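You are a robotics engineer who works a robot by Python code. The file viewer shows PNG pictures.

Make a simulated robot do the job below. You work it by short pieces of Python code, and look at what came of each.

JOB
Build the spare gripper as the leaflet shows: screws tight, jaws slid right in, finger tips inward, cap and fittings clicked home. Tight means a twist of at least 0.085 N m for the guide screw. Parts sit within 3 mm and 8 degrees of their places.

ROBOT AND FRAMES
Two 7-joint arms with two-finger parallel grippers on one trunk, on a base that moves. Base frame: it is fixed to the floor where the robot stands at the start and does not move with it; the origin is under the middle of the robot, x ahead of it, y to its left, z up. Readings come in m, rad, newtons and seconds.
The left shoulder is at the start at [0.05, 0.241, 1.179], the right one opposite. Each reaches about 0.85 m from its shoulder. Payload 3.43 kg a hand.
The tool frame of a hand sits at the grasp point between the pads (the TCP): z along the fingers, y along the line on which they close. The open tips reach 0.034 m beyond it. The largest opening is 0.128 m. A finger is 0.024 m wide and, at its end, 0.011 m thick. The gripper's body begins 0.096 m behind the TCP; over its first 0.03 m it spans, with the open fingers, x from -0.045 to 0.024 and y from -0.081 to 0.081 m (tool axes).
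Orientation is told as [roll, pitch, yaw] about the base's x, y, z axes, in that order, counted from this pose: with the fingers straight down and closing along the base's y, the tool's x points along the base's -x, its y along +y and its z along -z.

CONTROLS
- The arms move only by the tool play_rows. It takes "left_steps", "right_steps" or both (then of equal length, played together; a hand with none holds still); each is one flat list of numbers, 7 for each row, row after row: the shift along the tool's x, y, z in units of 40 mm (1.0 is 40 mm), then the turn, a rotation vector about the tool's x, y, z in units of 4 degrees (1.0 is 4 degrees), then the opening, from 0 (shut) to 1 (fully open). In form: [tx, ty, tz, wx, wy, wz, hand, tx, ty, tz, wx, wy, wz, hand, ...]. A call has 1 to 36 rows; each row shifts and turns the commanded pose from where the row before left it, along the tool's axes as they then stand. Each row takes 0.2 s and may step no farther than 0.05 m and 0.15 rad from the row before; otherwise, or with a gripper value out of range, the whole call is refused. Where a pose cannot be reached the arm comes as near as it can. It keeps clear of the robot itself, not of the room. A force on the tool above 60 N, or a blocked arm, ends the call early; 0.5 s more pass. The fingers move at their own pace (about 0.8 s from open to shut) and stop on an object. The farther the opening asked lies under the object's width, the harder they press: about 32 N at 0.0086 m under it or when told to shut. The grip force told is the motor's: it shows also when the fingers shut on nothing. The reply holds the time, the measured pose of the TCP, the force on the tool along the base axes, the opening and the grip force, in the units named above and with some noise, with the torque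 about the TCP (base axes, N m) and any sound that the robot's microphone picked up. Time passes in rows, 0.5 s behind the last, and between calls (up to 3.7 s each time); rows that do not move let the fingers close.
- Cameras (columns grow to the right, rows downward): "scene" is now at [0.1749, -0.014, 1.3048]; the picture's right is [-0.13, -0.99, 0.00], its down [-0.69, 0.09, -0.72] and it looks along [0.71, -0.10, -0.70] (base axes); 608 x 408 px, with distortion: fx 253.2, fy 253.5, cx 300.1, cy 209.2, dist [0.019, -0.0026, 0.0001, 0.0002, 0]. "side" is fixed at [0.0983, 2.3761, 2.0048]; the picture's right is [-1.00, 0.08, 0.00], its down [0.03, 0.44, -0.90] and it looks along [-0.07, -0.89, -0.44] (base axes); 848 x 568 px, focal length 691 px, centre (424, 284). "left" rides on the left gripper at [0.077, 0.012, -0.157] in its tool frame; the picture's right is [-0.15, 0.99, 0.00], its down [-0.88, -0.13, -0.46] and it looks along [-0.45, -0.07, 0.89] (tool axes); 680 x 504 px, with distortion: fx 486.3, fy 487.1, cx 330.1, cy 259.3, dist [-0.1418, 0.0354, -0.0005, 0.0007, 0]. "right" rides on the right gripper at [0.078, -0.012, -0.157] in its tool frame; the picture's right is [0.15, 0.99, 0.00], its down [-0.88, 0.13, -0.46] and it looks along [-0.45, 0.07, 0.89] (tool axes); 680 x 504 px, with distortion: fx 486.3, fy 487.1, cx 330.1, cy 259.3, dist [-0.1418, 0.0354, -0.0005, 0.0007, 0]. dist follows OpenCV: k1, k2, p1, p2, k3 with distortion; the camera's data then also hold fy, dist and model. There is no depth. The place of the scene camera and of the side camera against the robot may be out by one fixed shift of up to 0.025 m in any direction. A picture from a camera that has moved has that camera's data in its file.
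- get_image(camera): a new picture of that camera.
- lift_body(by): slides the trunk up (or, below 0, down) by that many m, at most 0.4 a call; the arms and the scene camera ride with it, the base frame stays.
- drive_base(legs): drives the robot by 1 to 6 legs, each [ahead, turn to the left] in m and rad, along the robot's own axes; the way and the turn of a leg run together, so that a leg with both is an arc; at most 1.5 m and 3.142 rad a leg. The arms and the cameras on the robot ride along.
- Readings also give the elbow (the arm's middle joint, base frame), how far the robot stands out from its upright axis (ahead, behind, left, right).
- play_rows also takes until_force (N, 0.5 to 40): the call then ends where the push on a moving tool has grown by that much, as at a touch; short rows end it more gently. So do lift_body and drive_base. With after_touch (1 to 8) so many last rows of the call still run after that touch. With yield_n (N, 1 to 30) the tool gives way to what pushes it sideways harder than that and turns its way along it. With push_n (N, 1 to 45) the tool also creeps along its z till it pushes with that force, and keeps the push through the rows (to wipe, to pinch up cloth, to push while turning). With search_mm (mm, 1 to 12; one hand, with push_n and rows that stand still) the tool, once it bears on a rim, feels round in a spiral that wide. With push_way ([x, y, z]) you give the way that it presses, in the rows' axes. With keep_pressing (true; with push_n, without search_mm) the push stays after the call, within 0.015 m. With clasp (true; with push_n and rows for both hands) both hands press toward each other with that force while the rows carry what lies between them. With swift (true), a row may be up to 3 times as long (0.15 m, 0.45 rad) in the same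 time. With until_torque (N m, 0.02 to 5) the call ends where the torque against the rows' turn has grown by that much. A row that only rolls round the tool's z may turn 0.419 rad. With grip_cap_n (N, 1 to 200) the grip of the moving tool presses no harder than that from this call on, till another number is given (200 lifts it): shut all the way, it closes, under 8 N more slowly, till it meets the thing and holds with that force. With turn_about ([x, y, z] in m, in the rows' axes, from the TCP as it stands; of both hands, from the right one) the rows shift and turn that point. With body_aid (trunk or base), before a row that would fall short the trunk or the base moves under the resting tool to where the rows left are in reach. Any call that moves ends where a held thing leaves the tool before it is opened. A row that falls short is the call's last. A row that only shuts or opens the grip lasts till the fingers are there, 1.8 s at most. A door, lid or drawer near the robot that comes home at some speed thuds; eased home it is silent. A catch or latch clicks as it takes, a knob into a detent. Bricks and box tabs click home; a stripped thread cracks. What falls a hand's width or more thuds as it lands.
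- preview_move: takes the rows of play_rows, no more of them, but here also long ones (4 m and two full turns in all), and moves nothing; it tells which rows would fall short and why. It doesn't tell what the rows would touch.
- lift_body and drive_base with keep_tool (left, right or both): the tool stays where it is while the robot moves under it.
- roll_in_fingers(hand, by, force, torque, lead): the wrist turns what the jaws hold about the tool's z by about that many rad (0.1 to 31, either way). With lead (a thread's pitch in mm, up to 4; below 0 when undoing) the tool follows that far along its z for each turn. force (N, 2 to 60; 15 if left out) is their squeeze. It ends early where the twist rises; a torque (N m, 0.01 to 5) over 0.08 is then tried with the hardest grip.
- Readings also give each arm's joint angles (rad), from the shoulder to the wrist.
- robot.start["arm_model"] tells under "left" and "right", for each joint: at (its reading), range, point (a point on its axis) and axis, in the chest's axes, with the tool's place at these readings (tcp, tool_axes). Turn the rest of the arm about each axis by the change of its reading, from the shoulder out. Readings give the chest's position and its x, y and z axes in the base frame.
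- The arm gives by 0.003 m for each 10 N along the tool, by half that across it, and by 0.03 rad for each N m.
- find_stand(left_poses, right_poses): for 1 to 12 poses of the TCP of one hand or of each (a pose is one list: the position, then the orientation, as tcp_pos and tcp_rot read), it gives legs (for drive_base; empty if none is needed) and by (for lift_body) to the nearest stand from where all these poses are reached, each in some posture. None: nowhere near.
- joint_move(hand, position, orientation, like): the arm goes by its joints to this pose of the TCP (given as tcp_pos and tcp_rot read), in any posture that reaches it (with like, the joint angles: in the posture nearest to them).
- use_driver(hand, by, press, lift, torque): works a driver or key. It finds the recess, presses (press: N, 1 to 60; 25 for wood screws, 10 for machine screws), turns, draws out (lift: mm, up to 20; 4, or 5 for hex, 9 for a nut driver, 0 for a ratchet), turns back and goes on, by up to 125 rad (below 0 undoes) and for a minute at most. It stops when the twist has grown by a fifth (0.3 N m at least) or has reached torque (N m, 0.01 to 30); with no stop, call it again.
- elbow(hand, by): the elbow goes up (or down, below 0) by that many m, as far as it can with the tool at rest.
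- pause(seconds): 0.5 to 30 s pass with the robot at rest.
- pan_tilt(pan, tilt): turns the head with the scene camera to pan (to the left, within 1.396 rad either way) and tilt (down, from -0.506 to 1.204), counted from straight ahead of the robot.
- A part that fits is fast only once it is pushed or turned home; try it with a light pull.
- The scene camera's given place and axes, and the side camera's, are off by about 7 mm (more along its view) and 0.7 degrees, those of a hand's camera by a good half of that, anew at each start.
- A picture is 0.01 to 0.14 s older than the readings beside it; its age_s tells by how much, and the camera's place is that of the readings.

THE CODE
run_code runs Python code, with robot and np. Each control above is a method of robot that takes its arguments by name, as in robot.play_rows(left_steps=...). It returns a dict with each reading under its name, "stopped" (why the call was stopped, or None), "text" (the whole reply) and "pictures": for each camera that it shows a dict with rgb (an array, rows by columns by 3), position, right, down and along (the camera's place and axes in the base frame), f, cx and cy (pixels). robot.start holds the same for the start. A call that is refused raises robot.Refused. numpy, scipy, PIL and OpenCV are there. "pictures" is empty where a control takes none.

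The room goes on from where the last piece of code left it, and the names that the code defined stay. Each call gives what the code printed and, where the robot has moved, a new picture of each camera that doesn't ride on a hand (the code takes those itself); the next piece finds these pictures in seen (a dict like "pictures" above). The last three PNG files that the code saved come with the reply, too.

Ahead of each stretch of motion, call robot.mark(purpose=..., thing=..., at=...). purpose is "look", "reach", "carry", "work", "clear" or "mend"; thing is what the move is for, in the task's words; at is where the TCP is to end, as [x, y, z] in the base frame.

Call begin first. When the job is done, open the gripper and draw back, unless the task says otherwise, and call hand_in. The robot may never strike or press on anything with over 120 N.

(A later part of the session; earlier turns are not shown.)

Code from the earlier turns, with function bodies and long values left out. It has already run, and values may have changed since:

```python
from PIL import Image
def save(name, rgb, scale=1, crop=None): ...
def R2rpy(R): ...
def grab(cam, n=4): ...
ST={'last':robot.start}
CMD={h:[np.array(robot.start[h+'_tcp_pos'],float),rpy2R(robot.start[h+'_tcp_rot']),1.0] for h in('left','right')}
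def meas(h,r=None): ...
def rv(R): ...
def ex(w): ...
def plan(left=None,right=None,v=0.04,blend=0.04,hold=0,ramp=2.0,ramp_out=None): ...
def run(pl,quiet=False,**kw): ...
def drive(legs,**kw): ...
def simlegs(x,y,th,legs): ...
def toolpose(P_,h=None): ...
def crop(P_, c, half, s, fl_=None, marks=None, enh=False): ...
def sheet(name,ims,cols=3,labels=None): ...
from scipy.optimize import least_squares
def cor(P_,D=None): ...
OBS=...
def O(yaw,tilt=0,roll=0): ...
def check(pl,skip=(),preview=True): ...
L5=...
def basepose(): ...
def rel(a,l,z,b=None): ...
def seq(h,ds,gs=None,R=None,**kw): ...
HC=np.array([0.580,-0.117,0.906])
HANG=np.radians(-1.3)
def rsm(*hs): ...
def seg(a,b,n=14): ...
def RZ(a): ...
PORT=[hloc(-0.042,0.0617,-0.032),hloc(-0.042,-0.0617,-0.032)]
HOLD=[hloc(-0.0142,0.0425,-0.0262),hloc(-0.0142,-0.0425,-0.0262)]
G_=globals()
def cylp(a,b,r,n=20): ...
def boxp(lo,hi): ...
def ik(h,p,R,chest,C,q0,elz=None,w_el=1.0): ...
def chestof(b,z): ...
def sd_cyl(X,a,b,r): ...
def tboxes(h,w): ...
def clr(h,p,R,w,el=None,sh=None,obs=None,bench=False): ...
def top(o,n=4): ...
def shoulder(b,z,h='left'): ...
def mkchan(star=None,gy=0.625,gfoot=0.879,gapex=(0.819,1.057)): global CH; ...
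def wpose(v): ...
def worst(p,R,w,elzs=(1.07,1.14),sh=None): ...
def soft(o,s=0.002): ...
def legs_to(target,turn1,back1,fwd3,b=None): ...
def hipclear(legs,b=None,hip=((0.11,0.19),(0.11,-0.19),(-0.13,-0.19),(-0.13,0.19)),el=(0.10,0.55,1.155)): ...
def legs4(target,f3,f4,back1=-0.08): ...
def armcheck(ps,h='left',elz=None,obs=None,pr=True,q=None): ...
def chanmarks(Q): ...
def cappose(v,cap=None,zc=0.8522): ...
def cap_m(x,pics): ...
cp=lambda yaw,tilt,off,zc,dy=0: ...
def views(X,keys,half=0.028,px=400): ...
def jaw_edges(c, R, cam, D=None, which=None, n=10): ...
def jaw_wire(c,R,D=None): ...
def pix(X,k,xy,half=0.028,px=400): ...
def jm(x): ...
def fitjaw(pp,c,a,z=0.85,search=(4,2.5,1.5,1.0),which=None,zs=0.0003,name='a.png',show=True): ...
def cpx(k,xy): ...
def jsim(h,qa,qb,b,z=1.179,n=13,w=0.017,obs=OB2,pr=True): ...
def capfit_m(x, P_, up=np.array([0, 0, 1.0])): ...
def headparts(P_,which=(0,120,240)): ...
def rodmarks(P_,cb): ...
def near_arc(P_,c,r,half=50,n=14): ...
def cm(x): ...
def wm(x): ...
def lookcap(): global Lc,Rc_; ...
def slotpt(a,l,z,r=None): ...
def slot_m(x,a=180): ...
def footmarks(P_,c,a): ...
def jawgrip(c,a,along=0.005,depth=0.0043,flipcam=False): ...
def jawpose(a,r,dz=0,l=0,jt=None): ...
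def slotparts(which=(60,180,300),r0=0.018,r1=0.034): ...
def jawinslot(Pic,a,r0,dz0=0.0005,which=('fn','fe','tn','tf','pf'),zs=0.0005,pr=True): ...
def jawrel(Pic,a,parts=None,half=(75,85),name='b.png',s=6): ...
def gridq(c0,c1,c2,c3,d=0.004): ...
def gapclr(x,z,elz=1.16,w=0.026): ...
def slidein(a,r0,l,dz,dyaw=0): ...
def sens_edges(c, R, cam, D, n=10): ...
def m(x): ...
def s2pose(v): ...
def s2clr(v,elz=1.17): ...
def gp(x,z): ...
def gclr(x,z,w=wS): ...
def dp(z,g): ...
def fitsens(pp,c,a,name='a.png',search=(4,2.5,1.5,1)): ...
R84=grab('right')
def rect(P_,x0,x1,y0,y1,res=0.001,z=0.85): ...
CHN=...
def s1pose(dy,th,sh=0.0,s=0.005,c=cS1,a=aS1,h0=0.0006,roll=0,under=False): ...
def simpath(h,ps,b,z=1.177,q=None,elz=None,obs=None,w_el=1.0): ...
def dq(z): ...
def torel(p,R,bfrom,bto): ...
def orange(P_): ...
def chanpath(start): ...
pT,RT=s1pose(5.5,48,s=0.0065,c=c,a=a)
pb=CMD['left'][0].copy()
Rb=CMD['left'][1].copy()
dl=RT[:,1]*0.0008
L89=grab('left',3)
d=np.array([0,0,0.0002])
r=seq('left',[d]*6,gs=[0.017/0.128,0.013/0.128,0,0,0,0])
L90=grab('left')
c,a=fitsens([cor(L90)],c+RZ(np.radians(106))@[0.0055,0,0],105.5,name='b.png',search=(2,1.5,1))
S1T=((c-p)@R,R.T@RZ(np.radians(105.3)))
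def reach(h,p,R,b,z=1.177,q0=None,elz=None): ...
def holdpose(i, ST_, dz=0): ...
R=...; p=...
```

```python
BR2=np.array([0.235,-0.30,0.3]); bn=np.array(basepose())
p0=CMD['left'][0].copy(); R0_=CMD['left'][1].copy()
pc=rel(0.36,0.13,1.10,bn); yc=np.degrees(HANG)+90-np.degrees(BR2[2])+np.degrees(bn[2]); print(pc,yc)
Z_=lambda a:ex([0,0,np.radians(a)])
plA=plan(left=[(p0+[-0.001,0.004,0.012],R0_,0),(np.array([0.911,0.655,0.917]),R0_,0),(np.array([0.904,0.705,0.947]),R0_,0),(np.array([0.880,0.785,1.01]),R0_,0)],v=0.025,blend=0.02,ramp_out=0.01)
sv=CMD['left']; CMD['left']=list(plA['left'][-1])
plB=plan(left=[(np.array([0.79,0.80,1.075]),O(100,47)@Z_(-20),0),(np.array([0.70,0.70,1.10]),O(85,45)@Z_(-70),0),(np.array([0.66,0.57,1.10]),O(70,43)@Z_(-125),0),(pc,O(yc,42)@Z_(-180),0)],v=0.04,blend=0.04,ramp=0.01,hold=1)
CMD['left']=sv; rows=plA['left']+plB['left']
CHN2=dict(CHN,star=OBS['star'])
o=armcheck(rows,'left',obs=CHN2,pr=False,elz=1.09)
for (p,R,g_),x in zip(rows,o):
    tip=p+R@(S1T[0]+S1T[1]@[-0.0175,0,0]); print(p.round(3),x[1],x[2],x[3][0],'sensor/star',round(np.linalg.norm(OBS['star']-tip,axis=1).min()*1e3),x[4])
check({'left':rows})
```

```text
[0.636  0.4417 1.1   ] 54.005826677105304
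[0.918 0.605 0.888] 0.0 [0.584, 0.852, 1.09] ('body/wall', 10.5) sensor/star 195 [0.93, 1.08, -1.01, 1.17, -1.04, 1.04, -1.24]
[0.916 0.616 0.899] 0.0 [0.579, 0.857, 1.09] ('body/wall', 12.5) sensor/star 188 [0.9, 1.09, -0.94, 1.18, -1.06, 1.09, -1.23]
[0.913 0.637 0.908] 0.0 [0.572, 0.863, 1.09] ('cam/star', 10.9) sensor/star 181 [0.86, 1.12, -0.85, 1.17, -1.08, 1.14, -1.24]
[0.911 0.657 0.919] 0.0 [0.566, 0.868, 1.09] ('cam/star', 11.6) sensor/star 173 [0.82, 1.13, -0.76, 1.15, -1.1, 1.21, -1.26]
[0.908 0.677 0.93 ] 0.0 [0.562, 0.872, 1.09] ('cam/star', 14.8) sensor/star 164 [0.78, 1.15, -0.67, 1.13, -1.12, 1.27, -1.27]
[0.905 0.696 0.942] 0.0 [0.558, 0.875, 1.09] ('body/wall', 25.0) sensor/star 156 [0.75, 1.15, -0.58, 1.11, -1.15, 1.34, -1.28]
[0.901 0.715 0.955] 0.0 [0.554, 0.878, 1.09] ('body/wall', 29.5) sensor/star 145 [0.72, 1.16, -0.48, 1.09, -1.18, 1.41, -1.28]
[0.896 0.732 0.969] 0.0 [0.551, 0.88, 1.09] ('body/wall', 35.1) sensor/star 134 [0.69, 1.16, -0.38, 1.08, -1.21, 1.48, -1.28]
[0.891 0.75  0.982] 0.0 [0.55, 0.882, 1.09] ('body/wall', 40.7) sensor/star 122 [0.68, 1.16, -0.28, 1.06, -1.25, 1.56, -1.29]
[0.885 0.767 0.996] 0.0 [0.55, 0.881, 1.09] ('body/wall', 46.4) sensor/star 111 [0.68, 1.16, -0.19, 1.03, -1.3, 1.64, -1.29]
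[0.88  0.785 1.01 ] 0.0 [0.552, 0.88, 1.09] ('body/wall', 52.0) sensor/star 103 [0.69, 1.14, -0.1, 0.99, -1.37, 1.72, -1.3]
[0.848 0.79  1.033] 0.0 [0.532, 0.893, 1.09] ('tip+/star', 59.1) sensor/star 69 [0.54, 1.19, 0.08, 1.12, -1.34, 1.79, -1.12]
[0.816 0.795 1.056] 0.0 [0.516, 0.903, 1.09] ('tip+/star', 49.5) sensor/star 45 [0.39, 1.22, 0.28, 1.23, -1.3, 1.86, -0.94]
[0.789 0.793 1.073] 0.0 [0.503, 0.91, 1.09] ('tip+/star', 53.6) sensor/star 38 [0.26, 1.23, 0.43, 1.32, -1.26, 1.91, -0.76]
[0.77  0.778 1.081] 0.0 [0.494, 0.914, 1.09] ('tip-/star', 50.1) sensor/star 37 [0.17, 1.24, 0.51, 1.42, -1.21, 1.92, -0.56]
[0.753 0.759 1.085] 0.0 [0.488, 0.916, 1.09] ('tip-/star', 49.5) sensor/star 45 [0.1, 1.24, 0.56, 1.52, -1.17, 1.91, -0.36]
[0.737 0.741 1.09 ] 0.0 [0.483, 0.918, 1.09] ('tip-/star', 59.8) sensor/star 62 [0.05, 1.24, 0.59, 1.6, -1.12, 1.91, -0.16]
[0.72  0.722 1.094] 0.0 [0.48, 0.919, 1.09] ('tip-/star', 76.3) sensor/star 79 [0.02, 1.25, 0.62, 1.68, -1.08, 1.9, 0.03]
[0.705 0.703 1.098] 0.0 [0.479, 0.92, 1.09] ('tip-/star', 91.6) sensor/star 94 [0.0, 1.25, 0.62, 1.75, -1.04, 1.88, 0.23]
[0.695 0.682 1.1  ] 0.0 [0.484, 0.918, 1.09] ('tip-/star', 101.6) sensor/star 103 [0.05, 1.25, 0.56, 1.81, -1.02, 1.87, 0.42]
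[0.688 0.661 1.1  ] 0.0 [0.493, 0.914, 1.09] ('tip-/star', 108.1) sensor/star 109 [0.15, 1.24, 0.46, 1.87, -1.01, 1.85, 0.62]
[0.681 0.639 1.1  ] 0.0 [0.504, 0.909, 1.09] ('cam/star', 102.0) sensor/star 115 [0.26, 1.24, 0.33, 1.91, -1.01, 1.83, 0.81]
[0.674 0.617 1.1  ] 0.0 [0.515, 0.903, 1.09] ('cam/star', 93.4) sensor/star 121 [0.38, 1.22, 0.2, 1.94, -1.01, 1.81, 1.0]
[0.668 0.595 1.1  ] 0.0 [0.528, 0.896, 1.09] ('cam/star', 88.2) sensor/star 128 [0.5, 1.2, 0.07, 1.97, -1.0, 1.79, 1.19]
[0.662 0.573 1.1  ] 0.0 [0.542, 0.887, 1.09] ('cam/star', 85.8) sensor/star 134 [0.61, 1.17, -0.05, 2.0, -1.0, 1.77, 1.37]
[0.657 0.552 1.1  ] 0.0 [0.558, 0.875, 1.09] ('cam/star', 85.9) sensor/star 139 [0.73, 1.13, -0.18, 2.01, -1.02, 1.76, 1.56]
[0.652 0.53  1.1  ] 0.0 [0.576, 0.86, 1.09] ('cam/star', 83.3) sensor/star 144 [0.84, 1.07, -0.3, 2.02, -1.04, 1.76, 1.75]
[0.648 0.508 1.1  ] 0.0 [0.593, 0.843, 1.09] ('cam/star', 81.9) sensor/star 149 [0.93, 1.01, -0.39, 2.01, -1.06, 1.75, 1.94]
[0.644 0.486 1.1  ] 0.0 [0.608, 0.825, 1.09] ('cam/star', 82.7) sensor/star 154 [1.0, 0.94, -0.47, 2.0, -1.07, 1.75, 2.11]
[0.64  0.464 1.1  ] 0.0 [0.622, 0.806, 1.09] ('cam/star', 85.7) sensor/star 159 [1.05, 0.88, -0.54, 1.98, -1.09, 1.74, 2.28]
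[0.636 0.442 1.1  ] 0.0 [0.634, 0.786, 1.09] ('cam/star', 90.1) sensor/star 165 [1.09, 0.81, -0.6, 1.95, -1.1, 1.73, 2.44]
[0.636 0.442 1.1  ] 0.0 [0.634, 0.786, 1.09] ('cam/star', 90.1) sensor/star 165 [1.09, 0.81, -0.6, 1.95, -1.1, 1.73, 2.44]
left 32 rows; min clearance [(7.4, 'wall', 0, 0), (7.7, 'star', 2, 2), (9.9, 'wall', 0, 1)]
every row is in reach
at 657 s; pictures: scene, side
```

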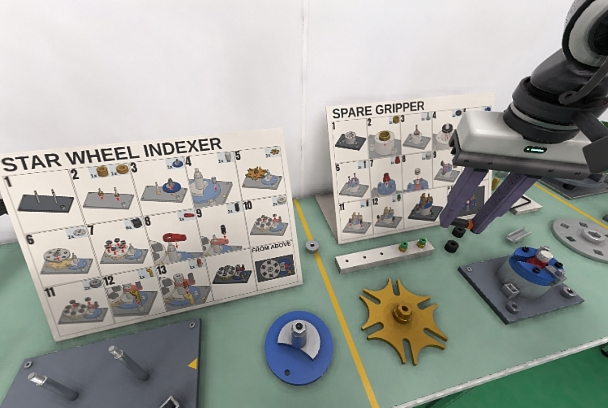

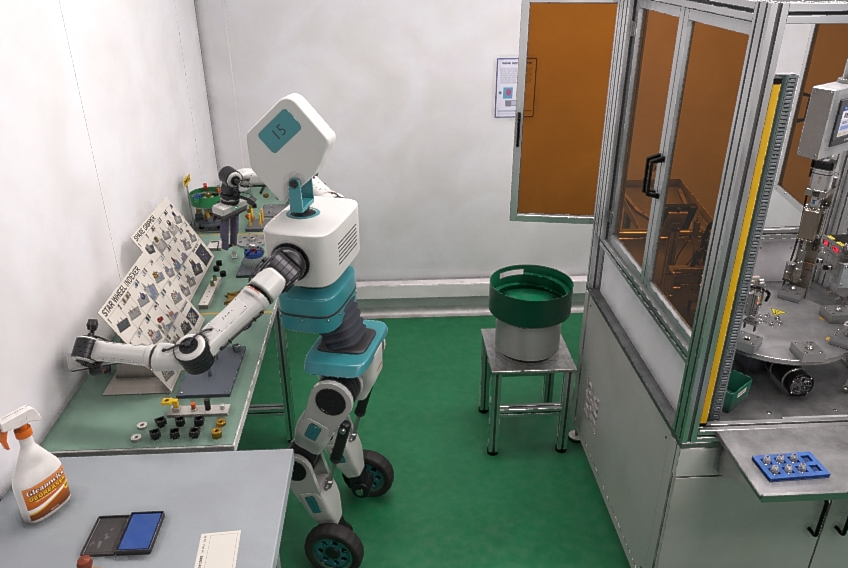

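```python
plA=plan(left=[(p0+[-0.001,0.004,0.010],R0_,0),(np.array([0.9125,0.655,0.913]),R0_,0),(np.array([0.905,0.705,0.945]),R0_,0),(np.array([0.880,0.785,1.01]),R0_,0)],v=0.025,blend=0.02,ramp_out=0.01)
rows=plA['left']+plB['left']
robot.mark(purpose='carry',thing='sensor',at=pc.tolist())
r=run({'left':rows}); print(r['left_joint angles'],r['left_elbow'],r['right_elbow'],r['stands out'])
L91=grab('left'); G_['L91']=L91
sheet('a.png',[crop(P_,(330,190),(70,70),5)[0] for P_ in(L90,L91)],2)
# sweep of both arms over the drive
ALL=np.vstack([OBS[k] for k in OBS if k not in('wall',)]+[cylp(HC,HC+[0,0,0.045],0.04),np.array([[-0.425,-0.14,z] for z in np.arange(1.0,1.9,0.02)])]); names=sum([[k]*len(OBS[k]) for k in OBS if k not in('wall',)],[]); names+=['asm']*(len(ALL)-len(names)-45)+['door']*45
from scipy.spatial import cKDTree
TREE=cKDTree(ALL)
def armpts(h):
    r=ST['last']; p,R=meas(h); el=np.array(r[h+'_elbow']); sh=shoulder(basepose(),r['chest position'][2],h); wc=p-R[:,2]*0.236
    out=[(x,0.05) for x in seg(sh,el,6)]+[(el,0.062)]+[(x,0.045) for x in seg(el,wc,8)]+[(x,0.036) for x in seg(wc,p-R[:,2]*0.15,4)]
    for lo,hi in tboxes(h,r[h+'_gripper_width']).values(): out+=[(x,0.0) for x in p+boxp(lo,hi)@R.T]
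    out+=[(p+R@[0.012,0,0.056],0.006)]
    return np.array([o[0] for o in out]),np.array([o[1] for o in out])
def sweep(legs,pr=True):
    b0=np.array(basepose()); b=b0.copy(); res={}; legd=9
    A_={h:armpts(h) for h in('left','right')}
    for li,(f,t) in enumerate(legs):
        for s in np.linspace(0,1,25):
            bb=simlegs(*b,[[f*s,t*s]]); Z=RZ(bb[2]-b0[2]); legd=min(legd,np.hypot(bb[0]-0.5,bb[1]+0.113))
            for h,(X,rad) in A_.items():
                Y=(X-[b0[0],b0[1],0])@Z.T+[bb[0],bb[1],0]; d,i=TREE.query(Y); d=d-rad; k=d.argmin(); key=(h,li)
                if key not in res or d[k]<res[key][0]: res[key]=(round(d[k],3),names[i[k]],np.round(bb,2).tolist())
        b=simlegs(*b,[[f,t]])
        if pr: print('after leg',li,np.round(b,3))
    if pr:
        for k,v in res.items(): print(k,v)
        print('bench leg distance',round(legd,3))
legs=legs4(BR2,0.08,0.02,back1=-0.10); print(legs); sweep(legs)
```

```text
left pos [0.6363 0.4437 1.1   ] rpy [  -0.3  -42.  -125.8] err mm [0.3 2.  0. ] F [0.0, -0.1, -0.5] T [0.0, -0.02, -0.02] w 0.0111 gf 32.1
  t 663.4 stopped: None | base [0.2514, 0.4281, -0.305] chest z 1.1777 ["left joints allow a turn about the tool's z of: [5.061, -1.571]", 'stops so far: 3']
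[-0.443, 2.489, 0.386, 1.955, -0.014, 1.058, 1.44] [0.5495, 0.7786, 1.4001] [0.3607, -0.0975, 1.2113] [0.494, 0.28, 0.496, 0.534]
[[-0.1, -1.3156631287933425], [0.7673219442437416, 0.0], [0.08, 1.921190684535437], [0.02, 0.0]]
after leg 0 [ 0.201  0.502 -1.621]
after leg 1 [ 0.162 -0.264 -1.621]
after leg 2 [ 0.216 -0.306  0.3  ]
after leg 3 [ 0.235 -0.3    0.3  ]
('left', 0) (np.float64(0.084), 'star', [0.24, 0.43, -0.47])
('right', 0) (np.float64(0.088), 'asm', [0.24, 0.43, -0.47])
('left', 1) (np.float64(0.206), 'asm', [0.19, 0.31, -1.62])
('right', 1) (np.float64(0.064), 'door', [0.18, 0.09, -1.62])
('left', 2) (np.float64(0.094), 'asm', [0.21, -0.31, 0.22])
('right', 2) (np.float64(0.047), 'orange', [0.21, -0.31, 0.14])
('left', 3) (np.float64(0.094), 'asm', [0.23, -0.3, 0.3])
('right', 3) (np.float64(0.098), 'bowl', [0.23, -0.3, 0.3])
bench leg distance 0.324
at 663 s; pictures: scene, side, a.png
```

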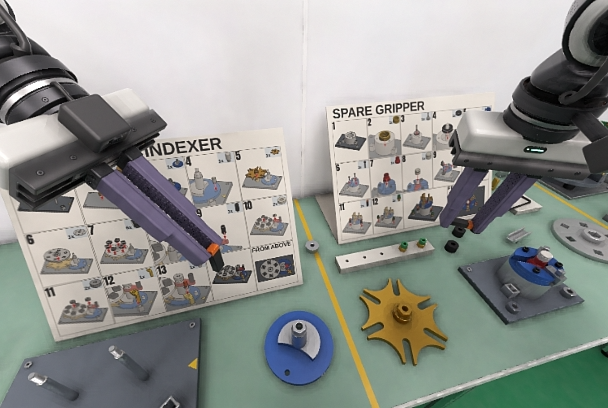

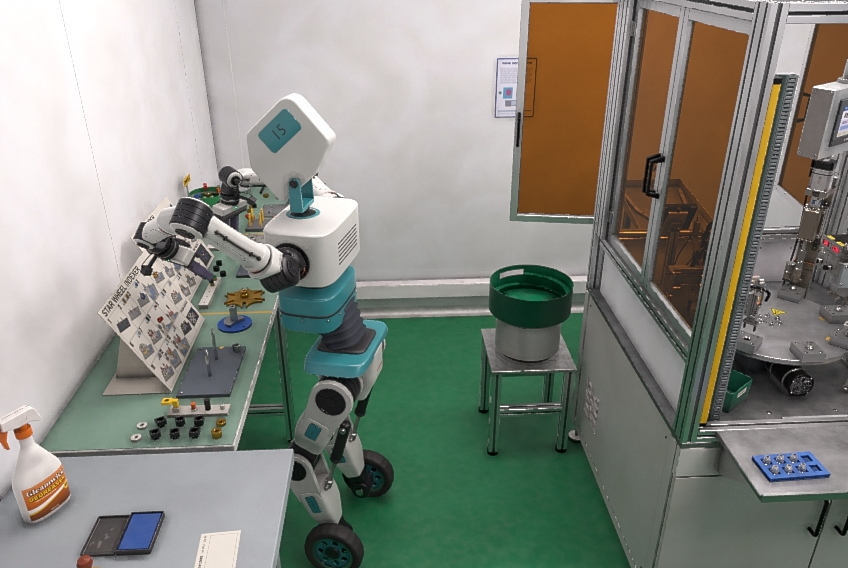

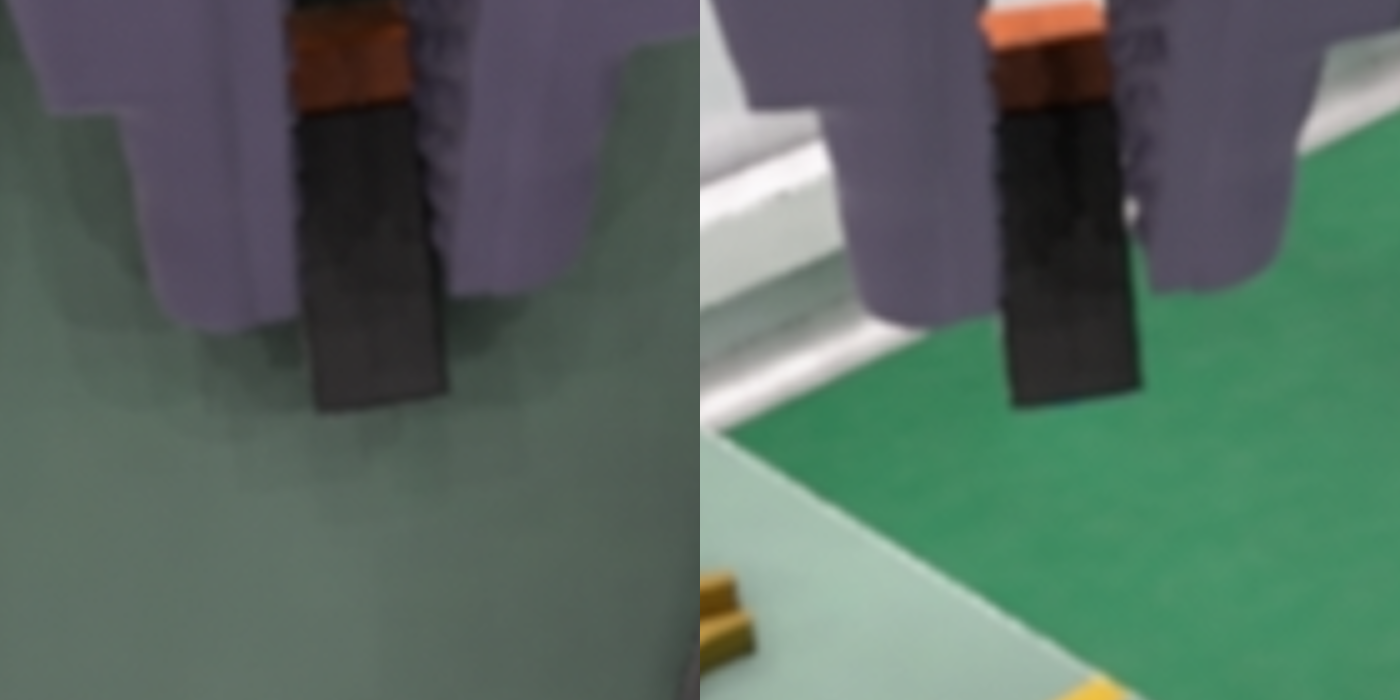

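```python
legs=legs4(BR2,0.06,0.015,back1=-0.095); print(legs); sweep(legs)
robot.mark(purpose='carry',thing='sensors',at=rel(0.465,-0.238,1.05,BR2).tolist())
r=drive(legs[:2]); bn=np.array(basepose()); print(bn)
if not r['stopped']:
    def L_(v): return [[float(v[0]),float(BR2[2]-bn[2])],[float(v[1]),0.0]]
    so=least_squares(lambda v:simlegs(*bn,L_(v))[:2]-BR2[:2],[0.06,0.015]); print(so.x); sweep(L_(so.x))
```

```text
[[-0.095, -1.2946170623213114], [0.7718080401969206, 0.0], [0.06, 1.9001446180634058], [0.015, 0.0]]
after leg 0 [ 0.202  0.498 -1.6  ]
after leg 1 [ 0.18  -0.273 -1.6  ]
after leg 2 [ 0.221 -0.304  0.3  ]
after leg 3 [ 0.235 -0.3    0.3  ]
('left', 0) (np.float64(0.084), 'star', [0.24, 0.43, -0.47])
('right', 0) (np.float64(0.088), 'asm', [0.24, 0.43, -0.47])
('left', 1) (np.float64(0.202), 'asm', [0.2, 0.31, -1.6])
('right', 1) (np.float64(0.08), 'door', [0.19, 0.11, -1.6])
('left', 2) (np.float64(0.094), 'asm', [0.22, -0.31, 0.22])
('right', 2) (np.float64(0.041), 'orange', [0.21, -0.31, 0.06])
('left', 3) (np.float64(0.094), 'asm', [0.23, -0.3, 0.3])
('right', 3) (np.float64(0.098), 'bowl', [0.23, -0.3, 0.3])
bench leg distance 0.316
left pos [ 0.2767 -0.6366  1.1001] rpy [ -0.1 -42.2 158.4] err mm [0. 0. 0.] F [0.7, -1.1, -0.1] T [-0.02, 0.02, 0.06] w 0.0111 gf 31.9
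right pos [-0.0967 -0.7245  1.0505] rpy [   0.1  -10.1 -105.2] err mm [0. 0. 0.] F [0.2, 0.6, 0.2] T [-0.02, 0.01, 0.02] w 0.035 gf 30.8
  t 670.8 stopped: None | base [0.167, -0.2719, -1.629] chest z 1.1791 ['stops so far: 3']
stands out [0.494, 0.28, 0.497, 0.534] chest [0.1641, -0.2726, 1.1791] [[-0.0526, -0.9986, 0.0006], [0.9986, -0.0526, -0.0001], [0.0001, 0.0006, 1.0]]
[ 0.1641 -0.2726 -1.6234]
[0.0674 0.0268]
after leg 0 [ 0.209 -0.308  0.3  ]
after leg 1 [ 0.235 -0.3    0.3  ]
('left', 0) (np.float64(0.095), 'asm', [0.21, -0.31, 0.22])
('right', 0) (np.float64(0.051), 'orange', [0.2, -0.31, 0.14])
('left', 1) (np.float64(0.094), 'asm', [0.24, -0.3, 0.3])
('right', 1) (np.float64(0.1), 'bowl', [0.24, -0.3, 0.3])
bench leg distance 0.324
at 671 s; pictures: scene, side
```

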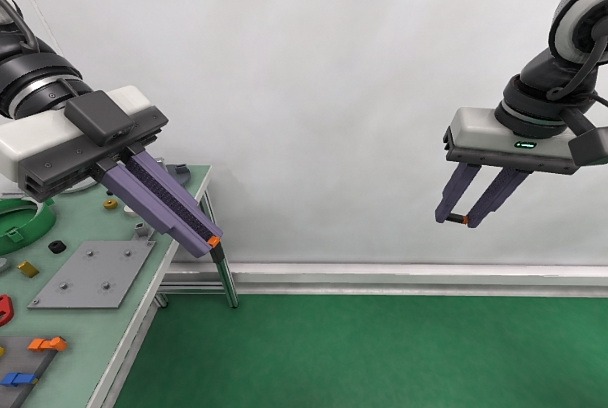

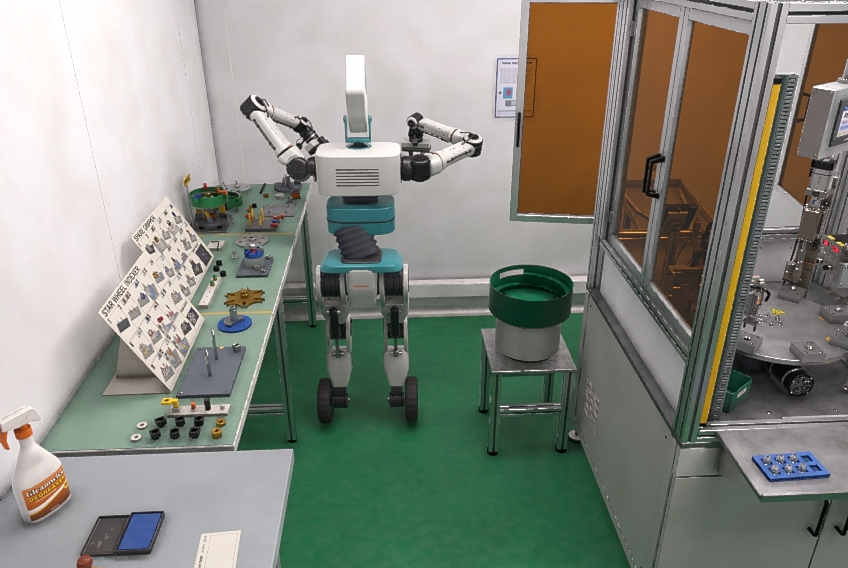

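```python
r=drive(L_(so.x)); print(basepose())
S92=grab('scene'); R92=grab('right'); L92=grab('left')
save('a.png',S92['rgb'],2); Image.fromarray(crop(R92,(340,252),(340,252),2)[0]).save('b.png')
```

```text
left pos [ 0.5344 -0.0637  1.0997] rpy [ -0.2 -42.2 -90.5] err mm [0. 0. 0.] F [-0.1, 0.2, 0.1] T [-0.01, 0.0, 0.0] w 0.0111 gf 31.2
right pos [ 0.7503 -0.3808  1.0487] rpy [ 0.1 -9.9  5.8] err mm [0. 0. 0.] F [0.3, -0.9, 0.2] T [-0.01, 0.01, 0.03] w 0.035 gf 30.6
  t 676.6 stopped: None | base [0.2347, -0.2985, 0.318] chest z 1.1785 ['stops so far: 3']
stands out [0.495, 0.28, 0.497, 0.534] chest [0.2348, -0.2994, 1.1785] [[0.9505, 0.3107, -0.0007], [-0.3107, 0.9505, 0.0], [0.0006, 0.0002, 1.0]]
[ 0.2348 -0.2994  0.3159]
at 677 s; pictures: scene, side, a.png, b.png
```

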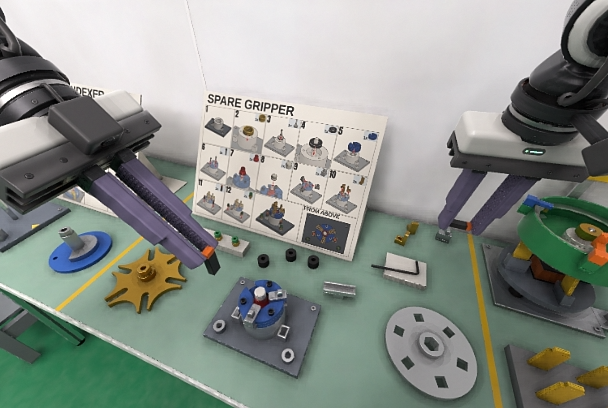

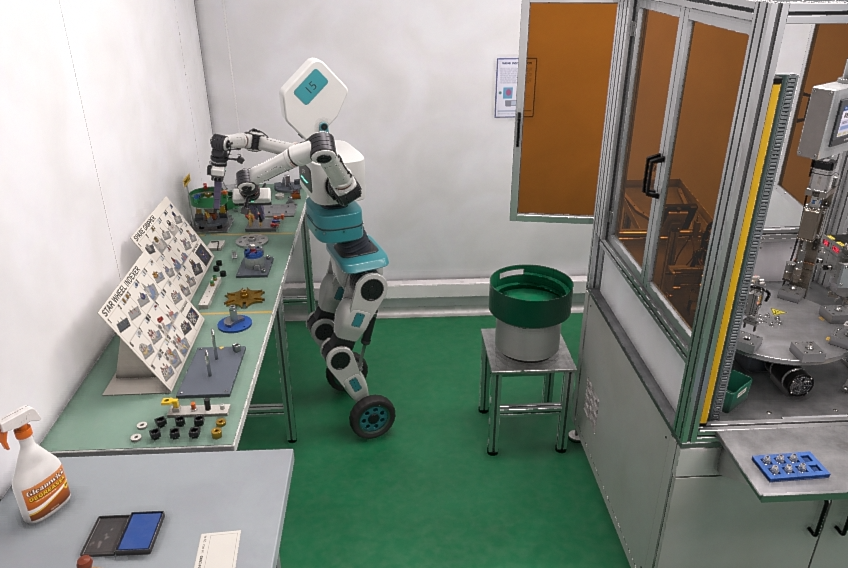

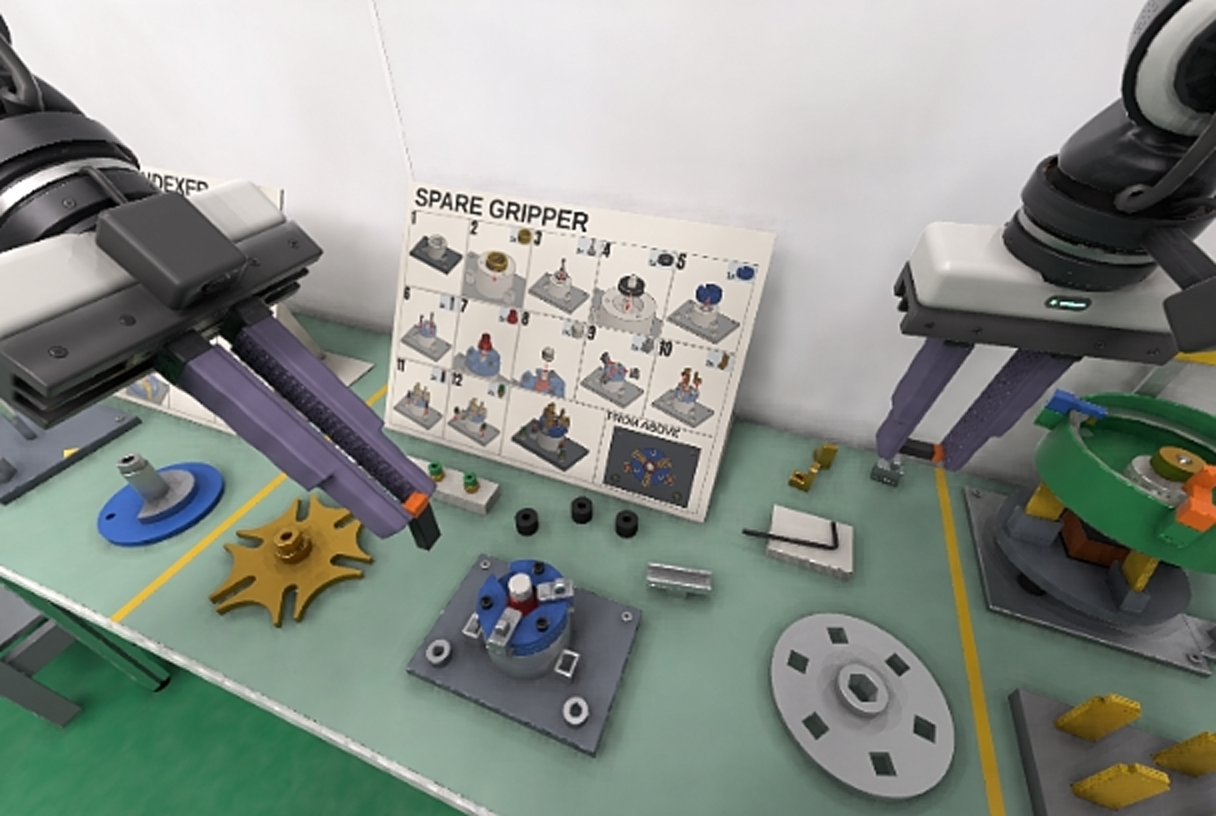

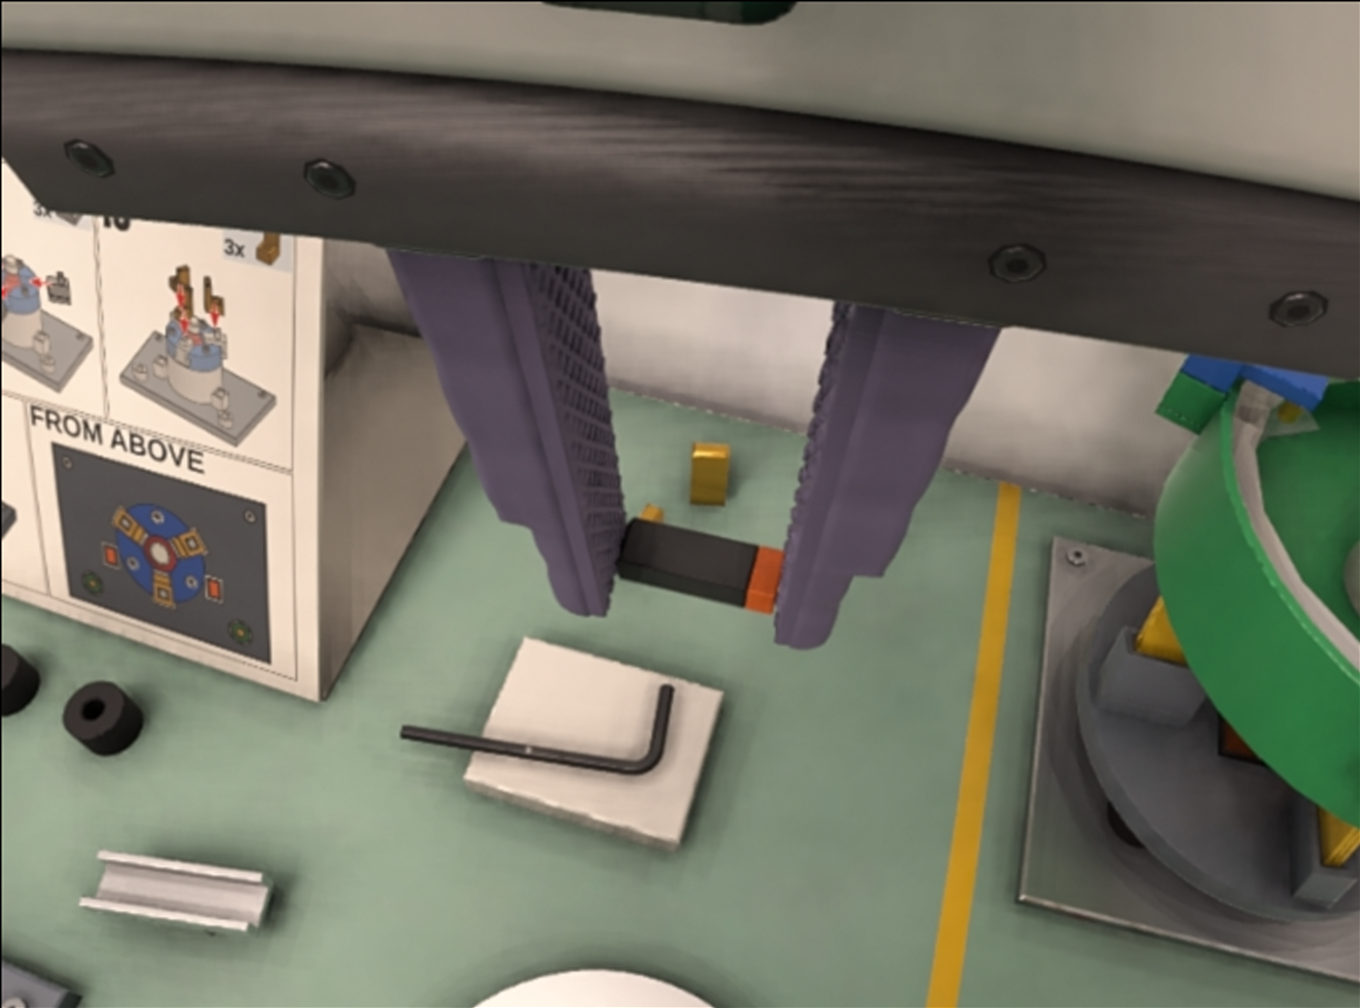

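```python
rsm('left'); rsm('right'); CMD['right'][2]=0.025/0.128; CMD['left'][2]=0
p84,R84_=toolpose(R84); S2T=(np.array([-0.0047,0,0.0337]),R84_.T@RZ(np.radians(-110.2)))
PS=np.array([0.568,-0.256,0.854]); Rd=RZ(np.radians(-90))@S2T[1].T; pd=PS-Rd@S2T[0]; print(pd,np.degrees(R2rpy(Rd)))
g=0.025/0.128
pH,RH=holdpose(0,S1T,0.0)
pl=plan(right=[(np.array([0.60,-0.28,0.97]),Rd,g),(pd+[0,0,0.03],Rd,g),(pd+[0,0,0.004],Rd,g)],left=[(np.array([0.55,0.06,1.03]),RH,0)],v=0.035,blend=0.04,hold=1,ramp_out=3)
ok=check(pl)
if ok:
    robot.mark(purpose='carry',thing='sensor',at=pd.tolist())
    r=run(pl); print(r['right_joint angles'],r['right_elbow'],r['left_joint angles'],r['left_elbow'])
    R93=grab('right'); print(toolpose(R93)[0],CMD['right'][0])
    Image.fromarray(crop(R93,(340,252),(340,252),2)[0]).save('b.png')
```

```text
[ 0.5576 -0.2568  0.8864] [-0.3225 -9.9069  5.4267]
left 12 rows; min clearance [(999, '', 0, 0), (999, '', 0, 1), (999, '', 0, 2)]
right 12 rows; min clearance [(75.2, 'housing', 5, 9), (75.2, 'housing', 5, 10), (75.2, 'housing', 5, 11)]
every row is in reach
left pos [0.5493 0.0603 1.0294] rpy [  0.2 -41.9 -91.3] err mm [-0.7  0.3 -0.6] F [0.4, -0.6, 0.2] T [-0.02, 0.01, 0.01] w 0.0111 gf 32.0
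right pos [ 0.5586 -0.2562  0.8913] rpy [-0.3 -9.8  5.4] err mm [1.  0.6 0.9] F [0.4, -0.1, 0.5] T [0.0, -0.01, 0.01] w 0.035 gf 30.7
  t 679.1 stopped: None | base [0.2348, -0.2985, 0.318] chest z 1.1792 ["left joints allow a turn about the tool's z of: [4.538, -1.92]", "right joints allow a turn about the tool's z of: [4.189, -1.92]", 'stops so far: 3']
[1.457, 0.401, -1.679, 2.225, -1.895, 1.597, -1.082] [0.6653, -0.521, 1.1448] [-0.698, 2.286, 0.368, 1.667, -0.243, 1.229, 1.264] [0.2769, 0.21, 1.3268]
[ 0.5575 -0.2579  0.8904] [ 0.5576 -0.2568  0.8904]
at 679 s; pictures: scene, side, b.png
```

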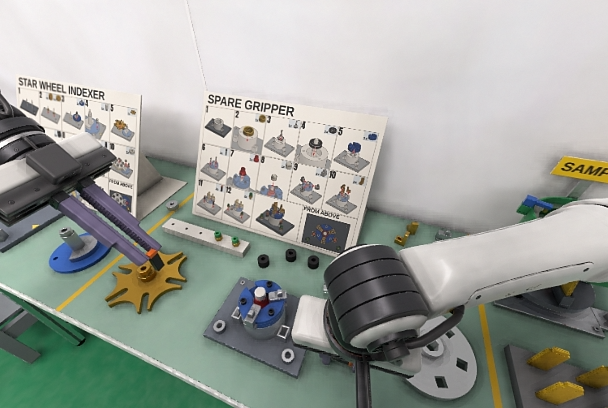

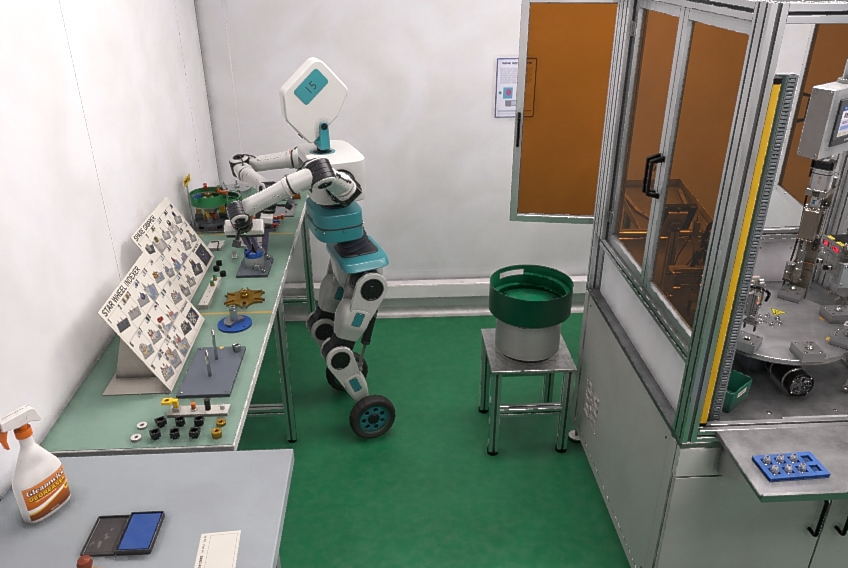

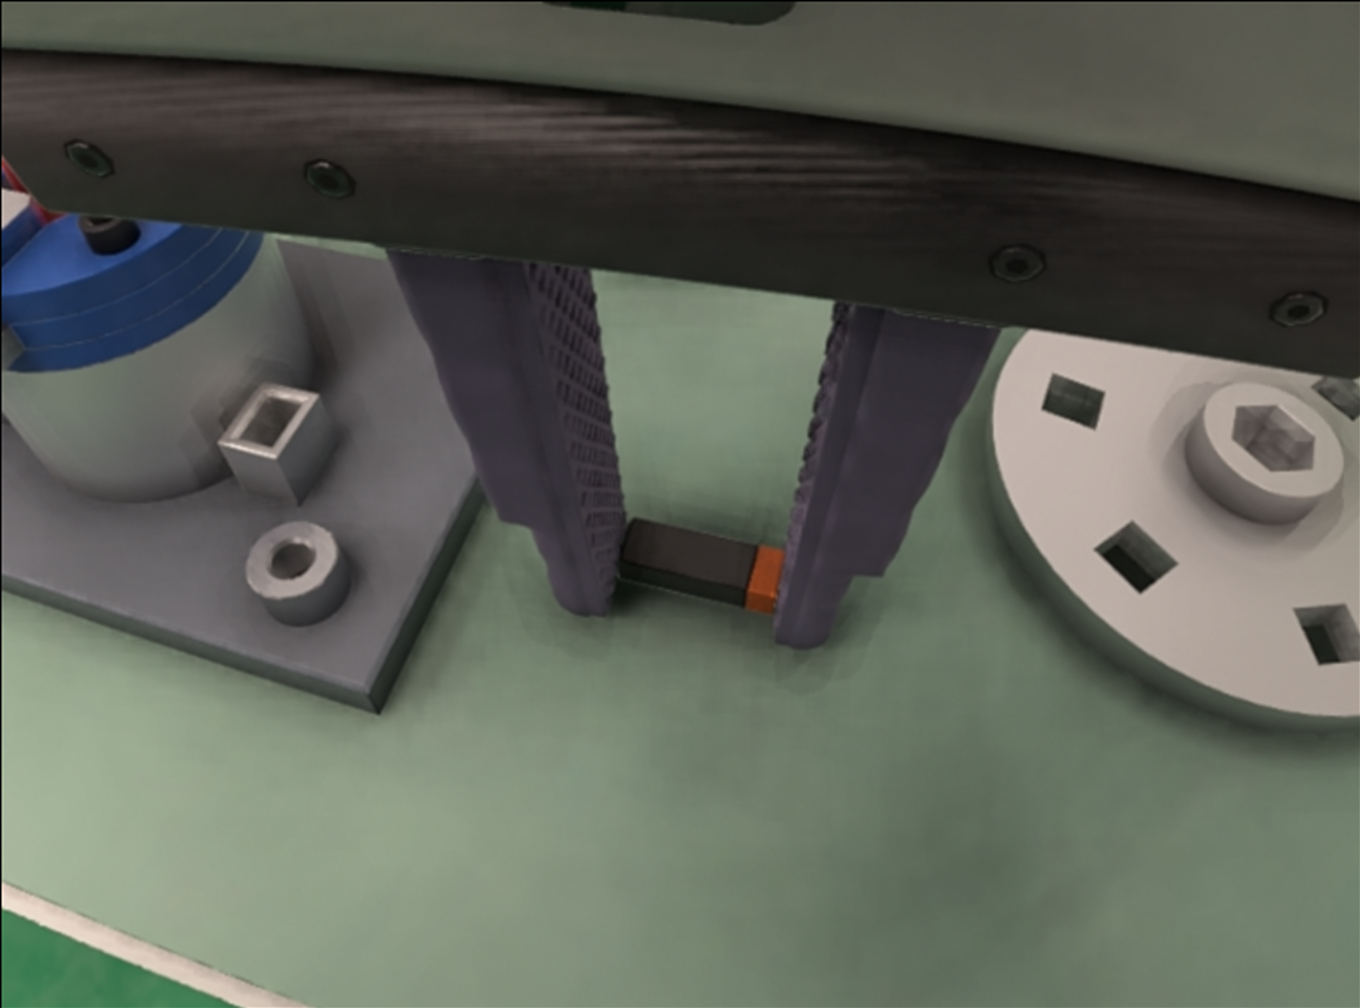

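```python
X=np.array([0.9025,-0.4267,0.862]); ks=['L4','L5','L6','L3']
ims=views(X,ks,half=0.035)
ims+=views(np.array([0.88,-0.345,0.865]),ks,half=0.05)
ims+=views(np.array([0.69,-0.76,0.865]),['R4','R4b','R7','S4'],half=0.035)
sheet('a.png',ims,4,ks+ks+['R4','R4b','R7','S4'])
for k in ks+['R4','R7']: print(k,G_[k]['position'].round(3),G_[k]['along'].round(2),G_[k]['right'].round(2))
Image.fromarray(crop(L5,(340,252),(340,252),2,fl_=bool(L5['down'][2]>0))[0]).save('b.png')
```

```text
L4 [ 0.801 -0.514  1.142] [ 0.07  0.45 -0.89] [-0.99  0.15 -0.  ]
L5 [ 0.801 -0.512  1.085] [ 0.06  0.45 -0.89] [-0.99  0.14  0.  ]
L6 [ 0.801 -0.512  1.086] [ 0.06  0.45 -0.89] [-0.99  0.14  0.  ]
L3 [ 0.572 -0.485  1.184] [ 0.92 -0.1  -0.39] [0.15 0.98 0.09]
R4 [ 0.829 -0.764  1.128] [ 0.08  0.09 -0.99] [ 1.   -0.05  0.08]
R7 [ 0.586 -0.673  1.174] [ 0.09  0.09 -0.99] [ 1.   -0.05  0.08]
at 679 s; pictures: a.png, b.png
```

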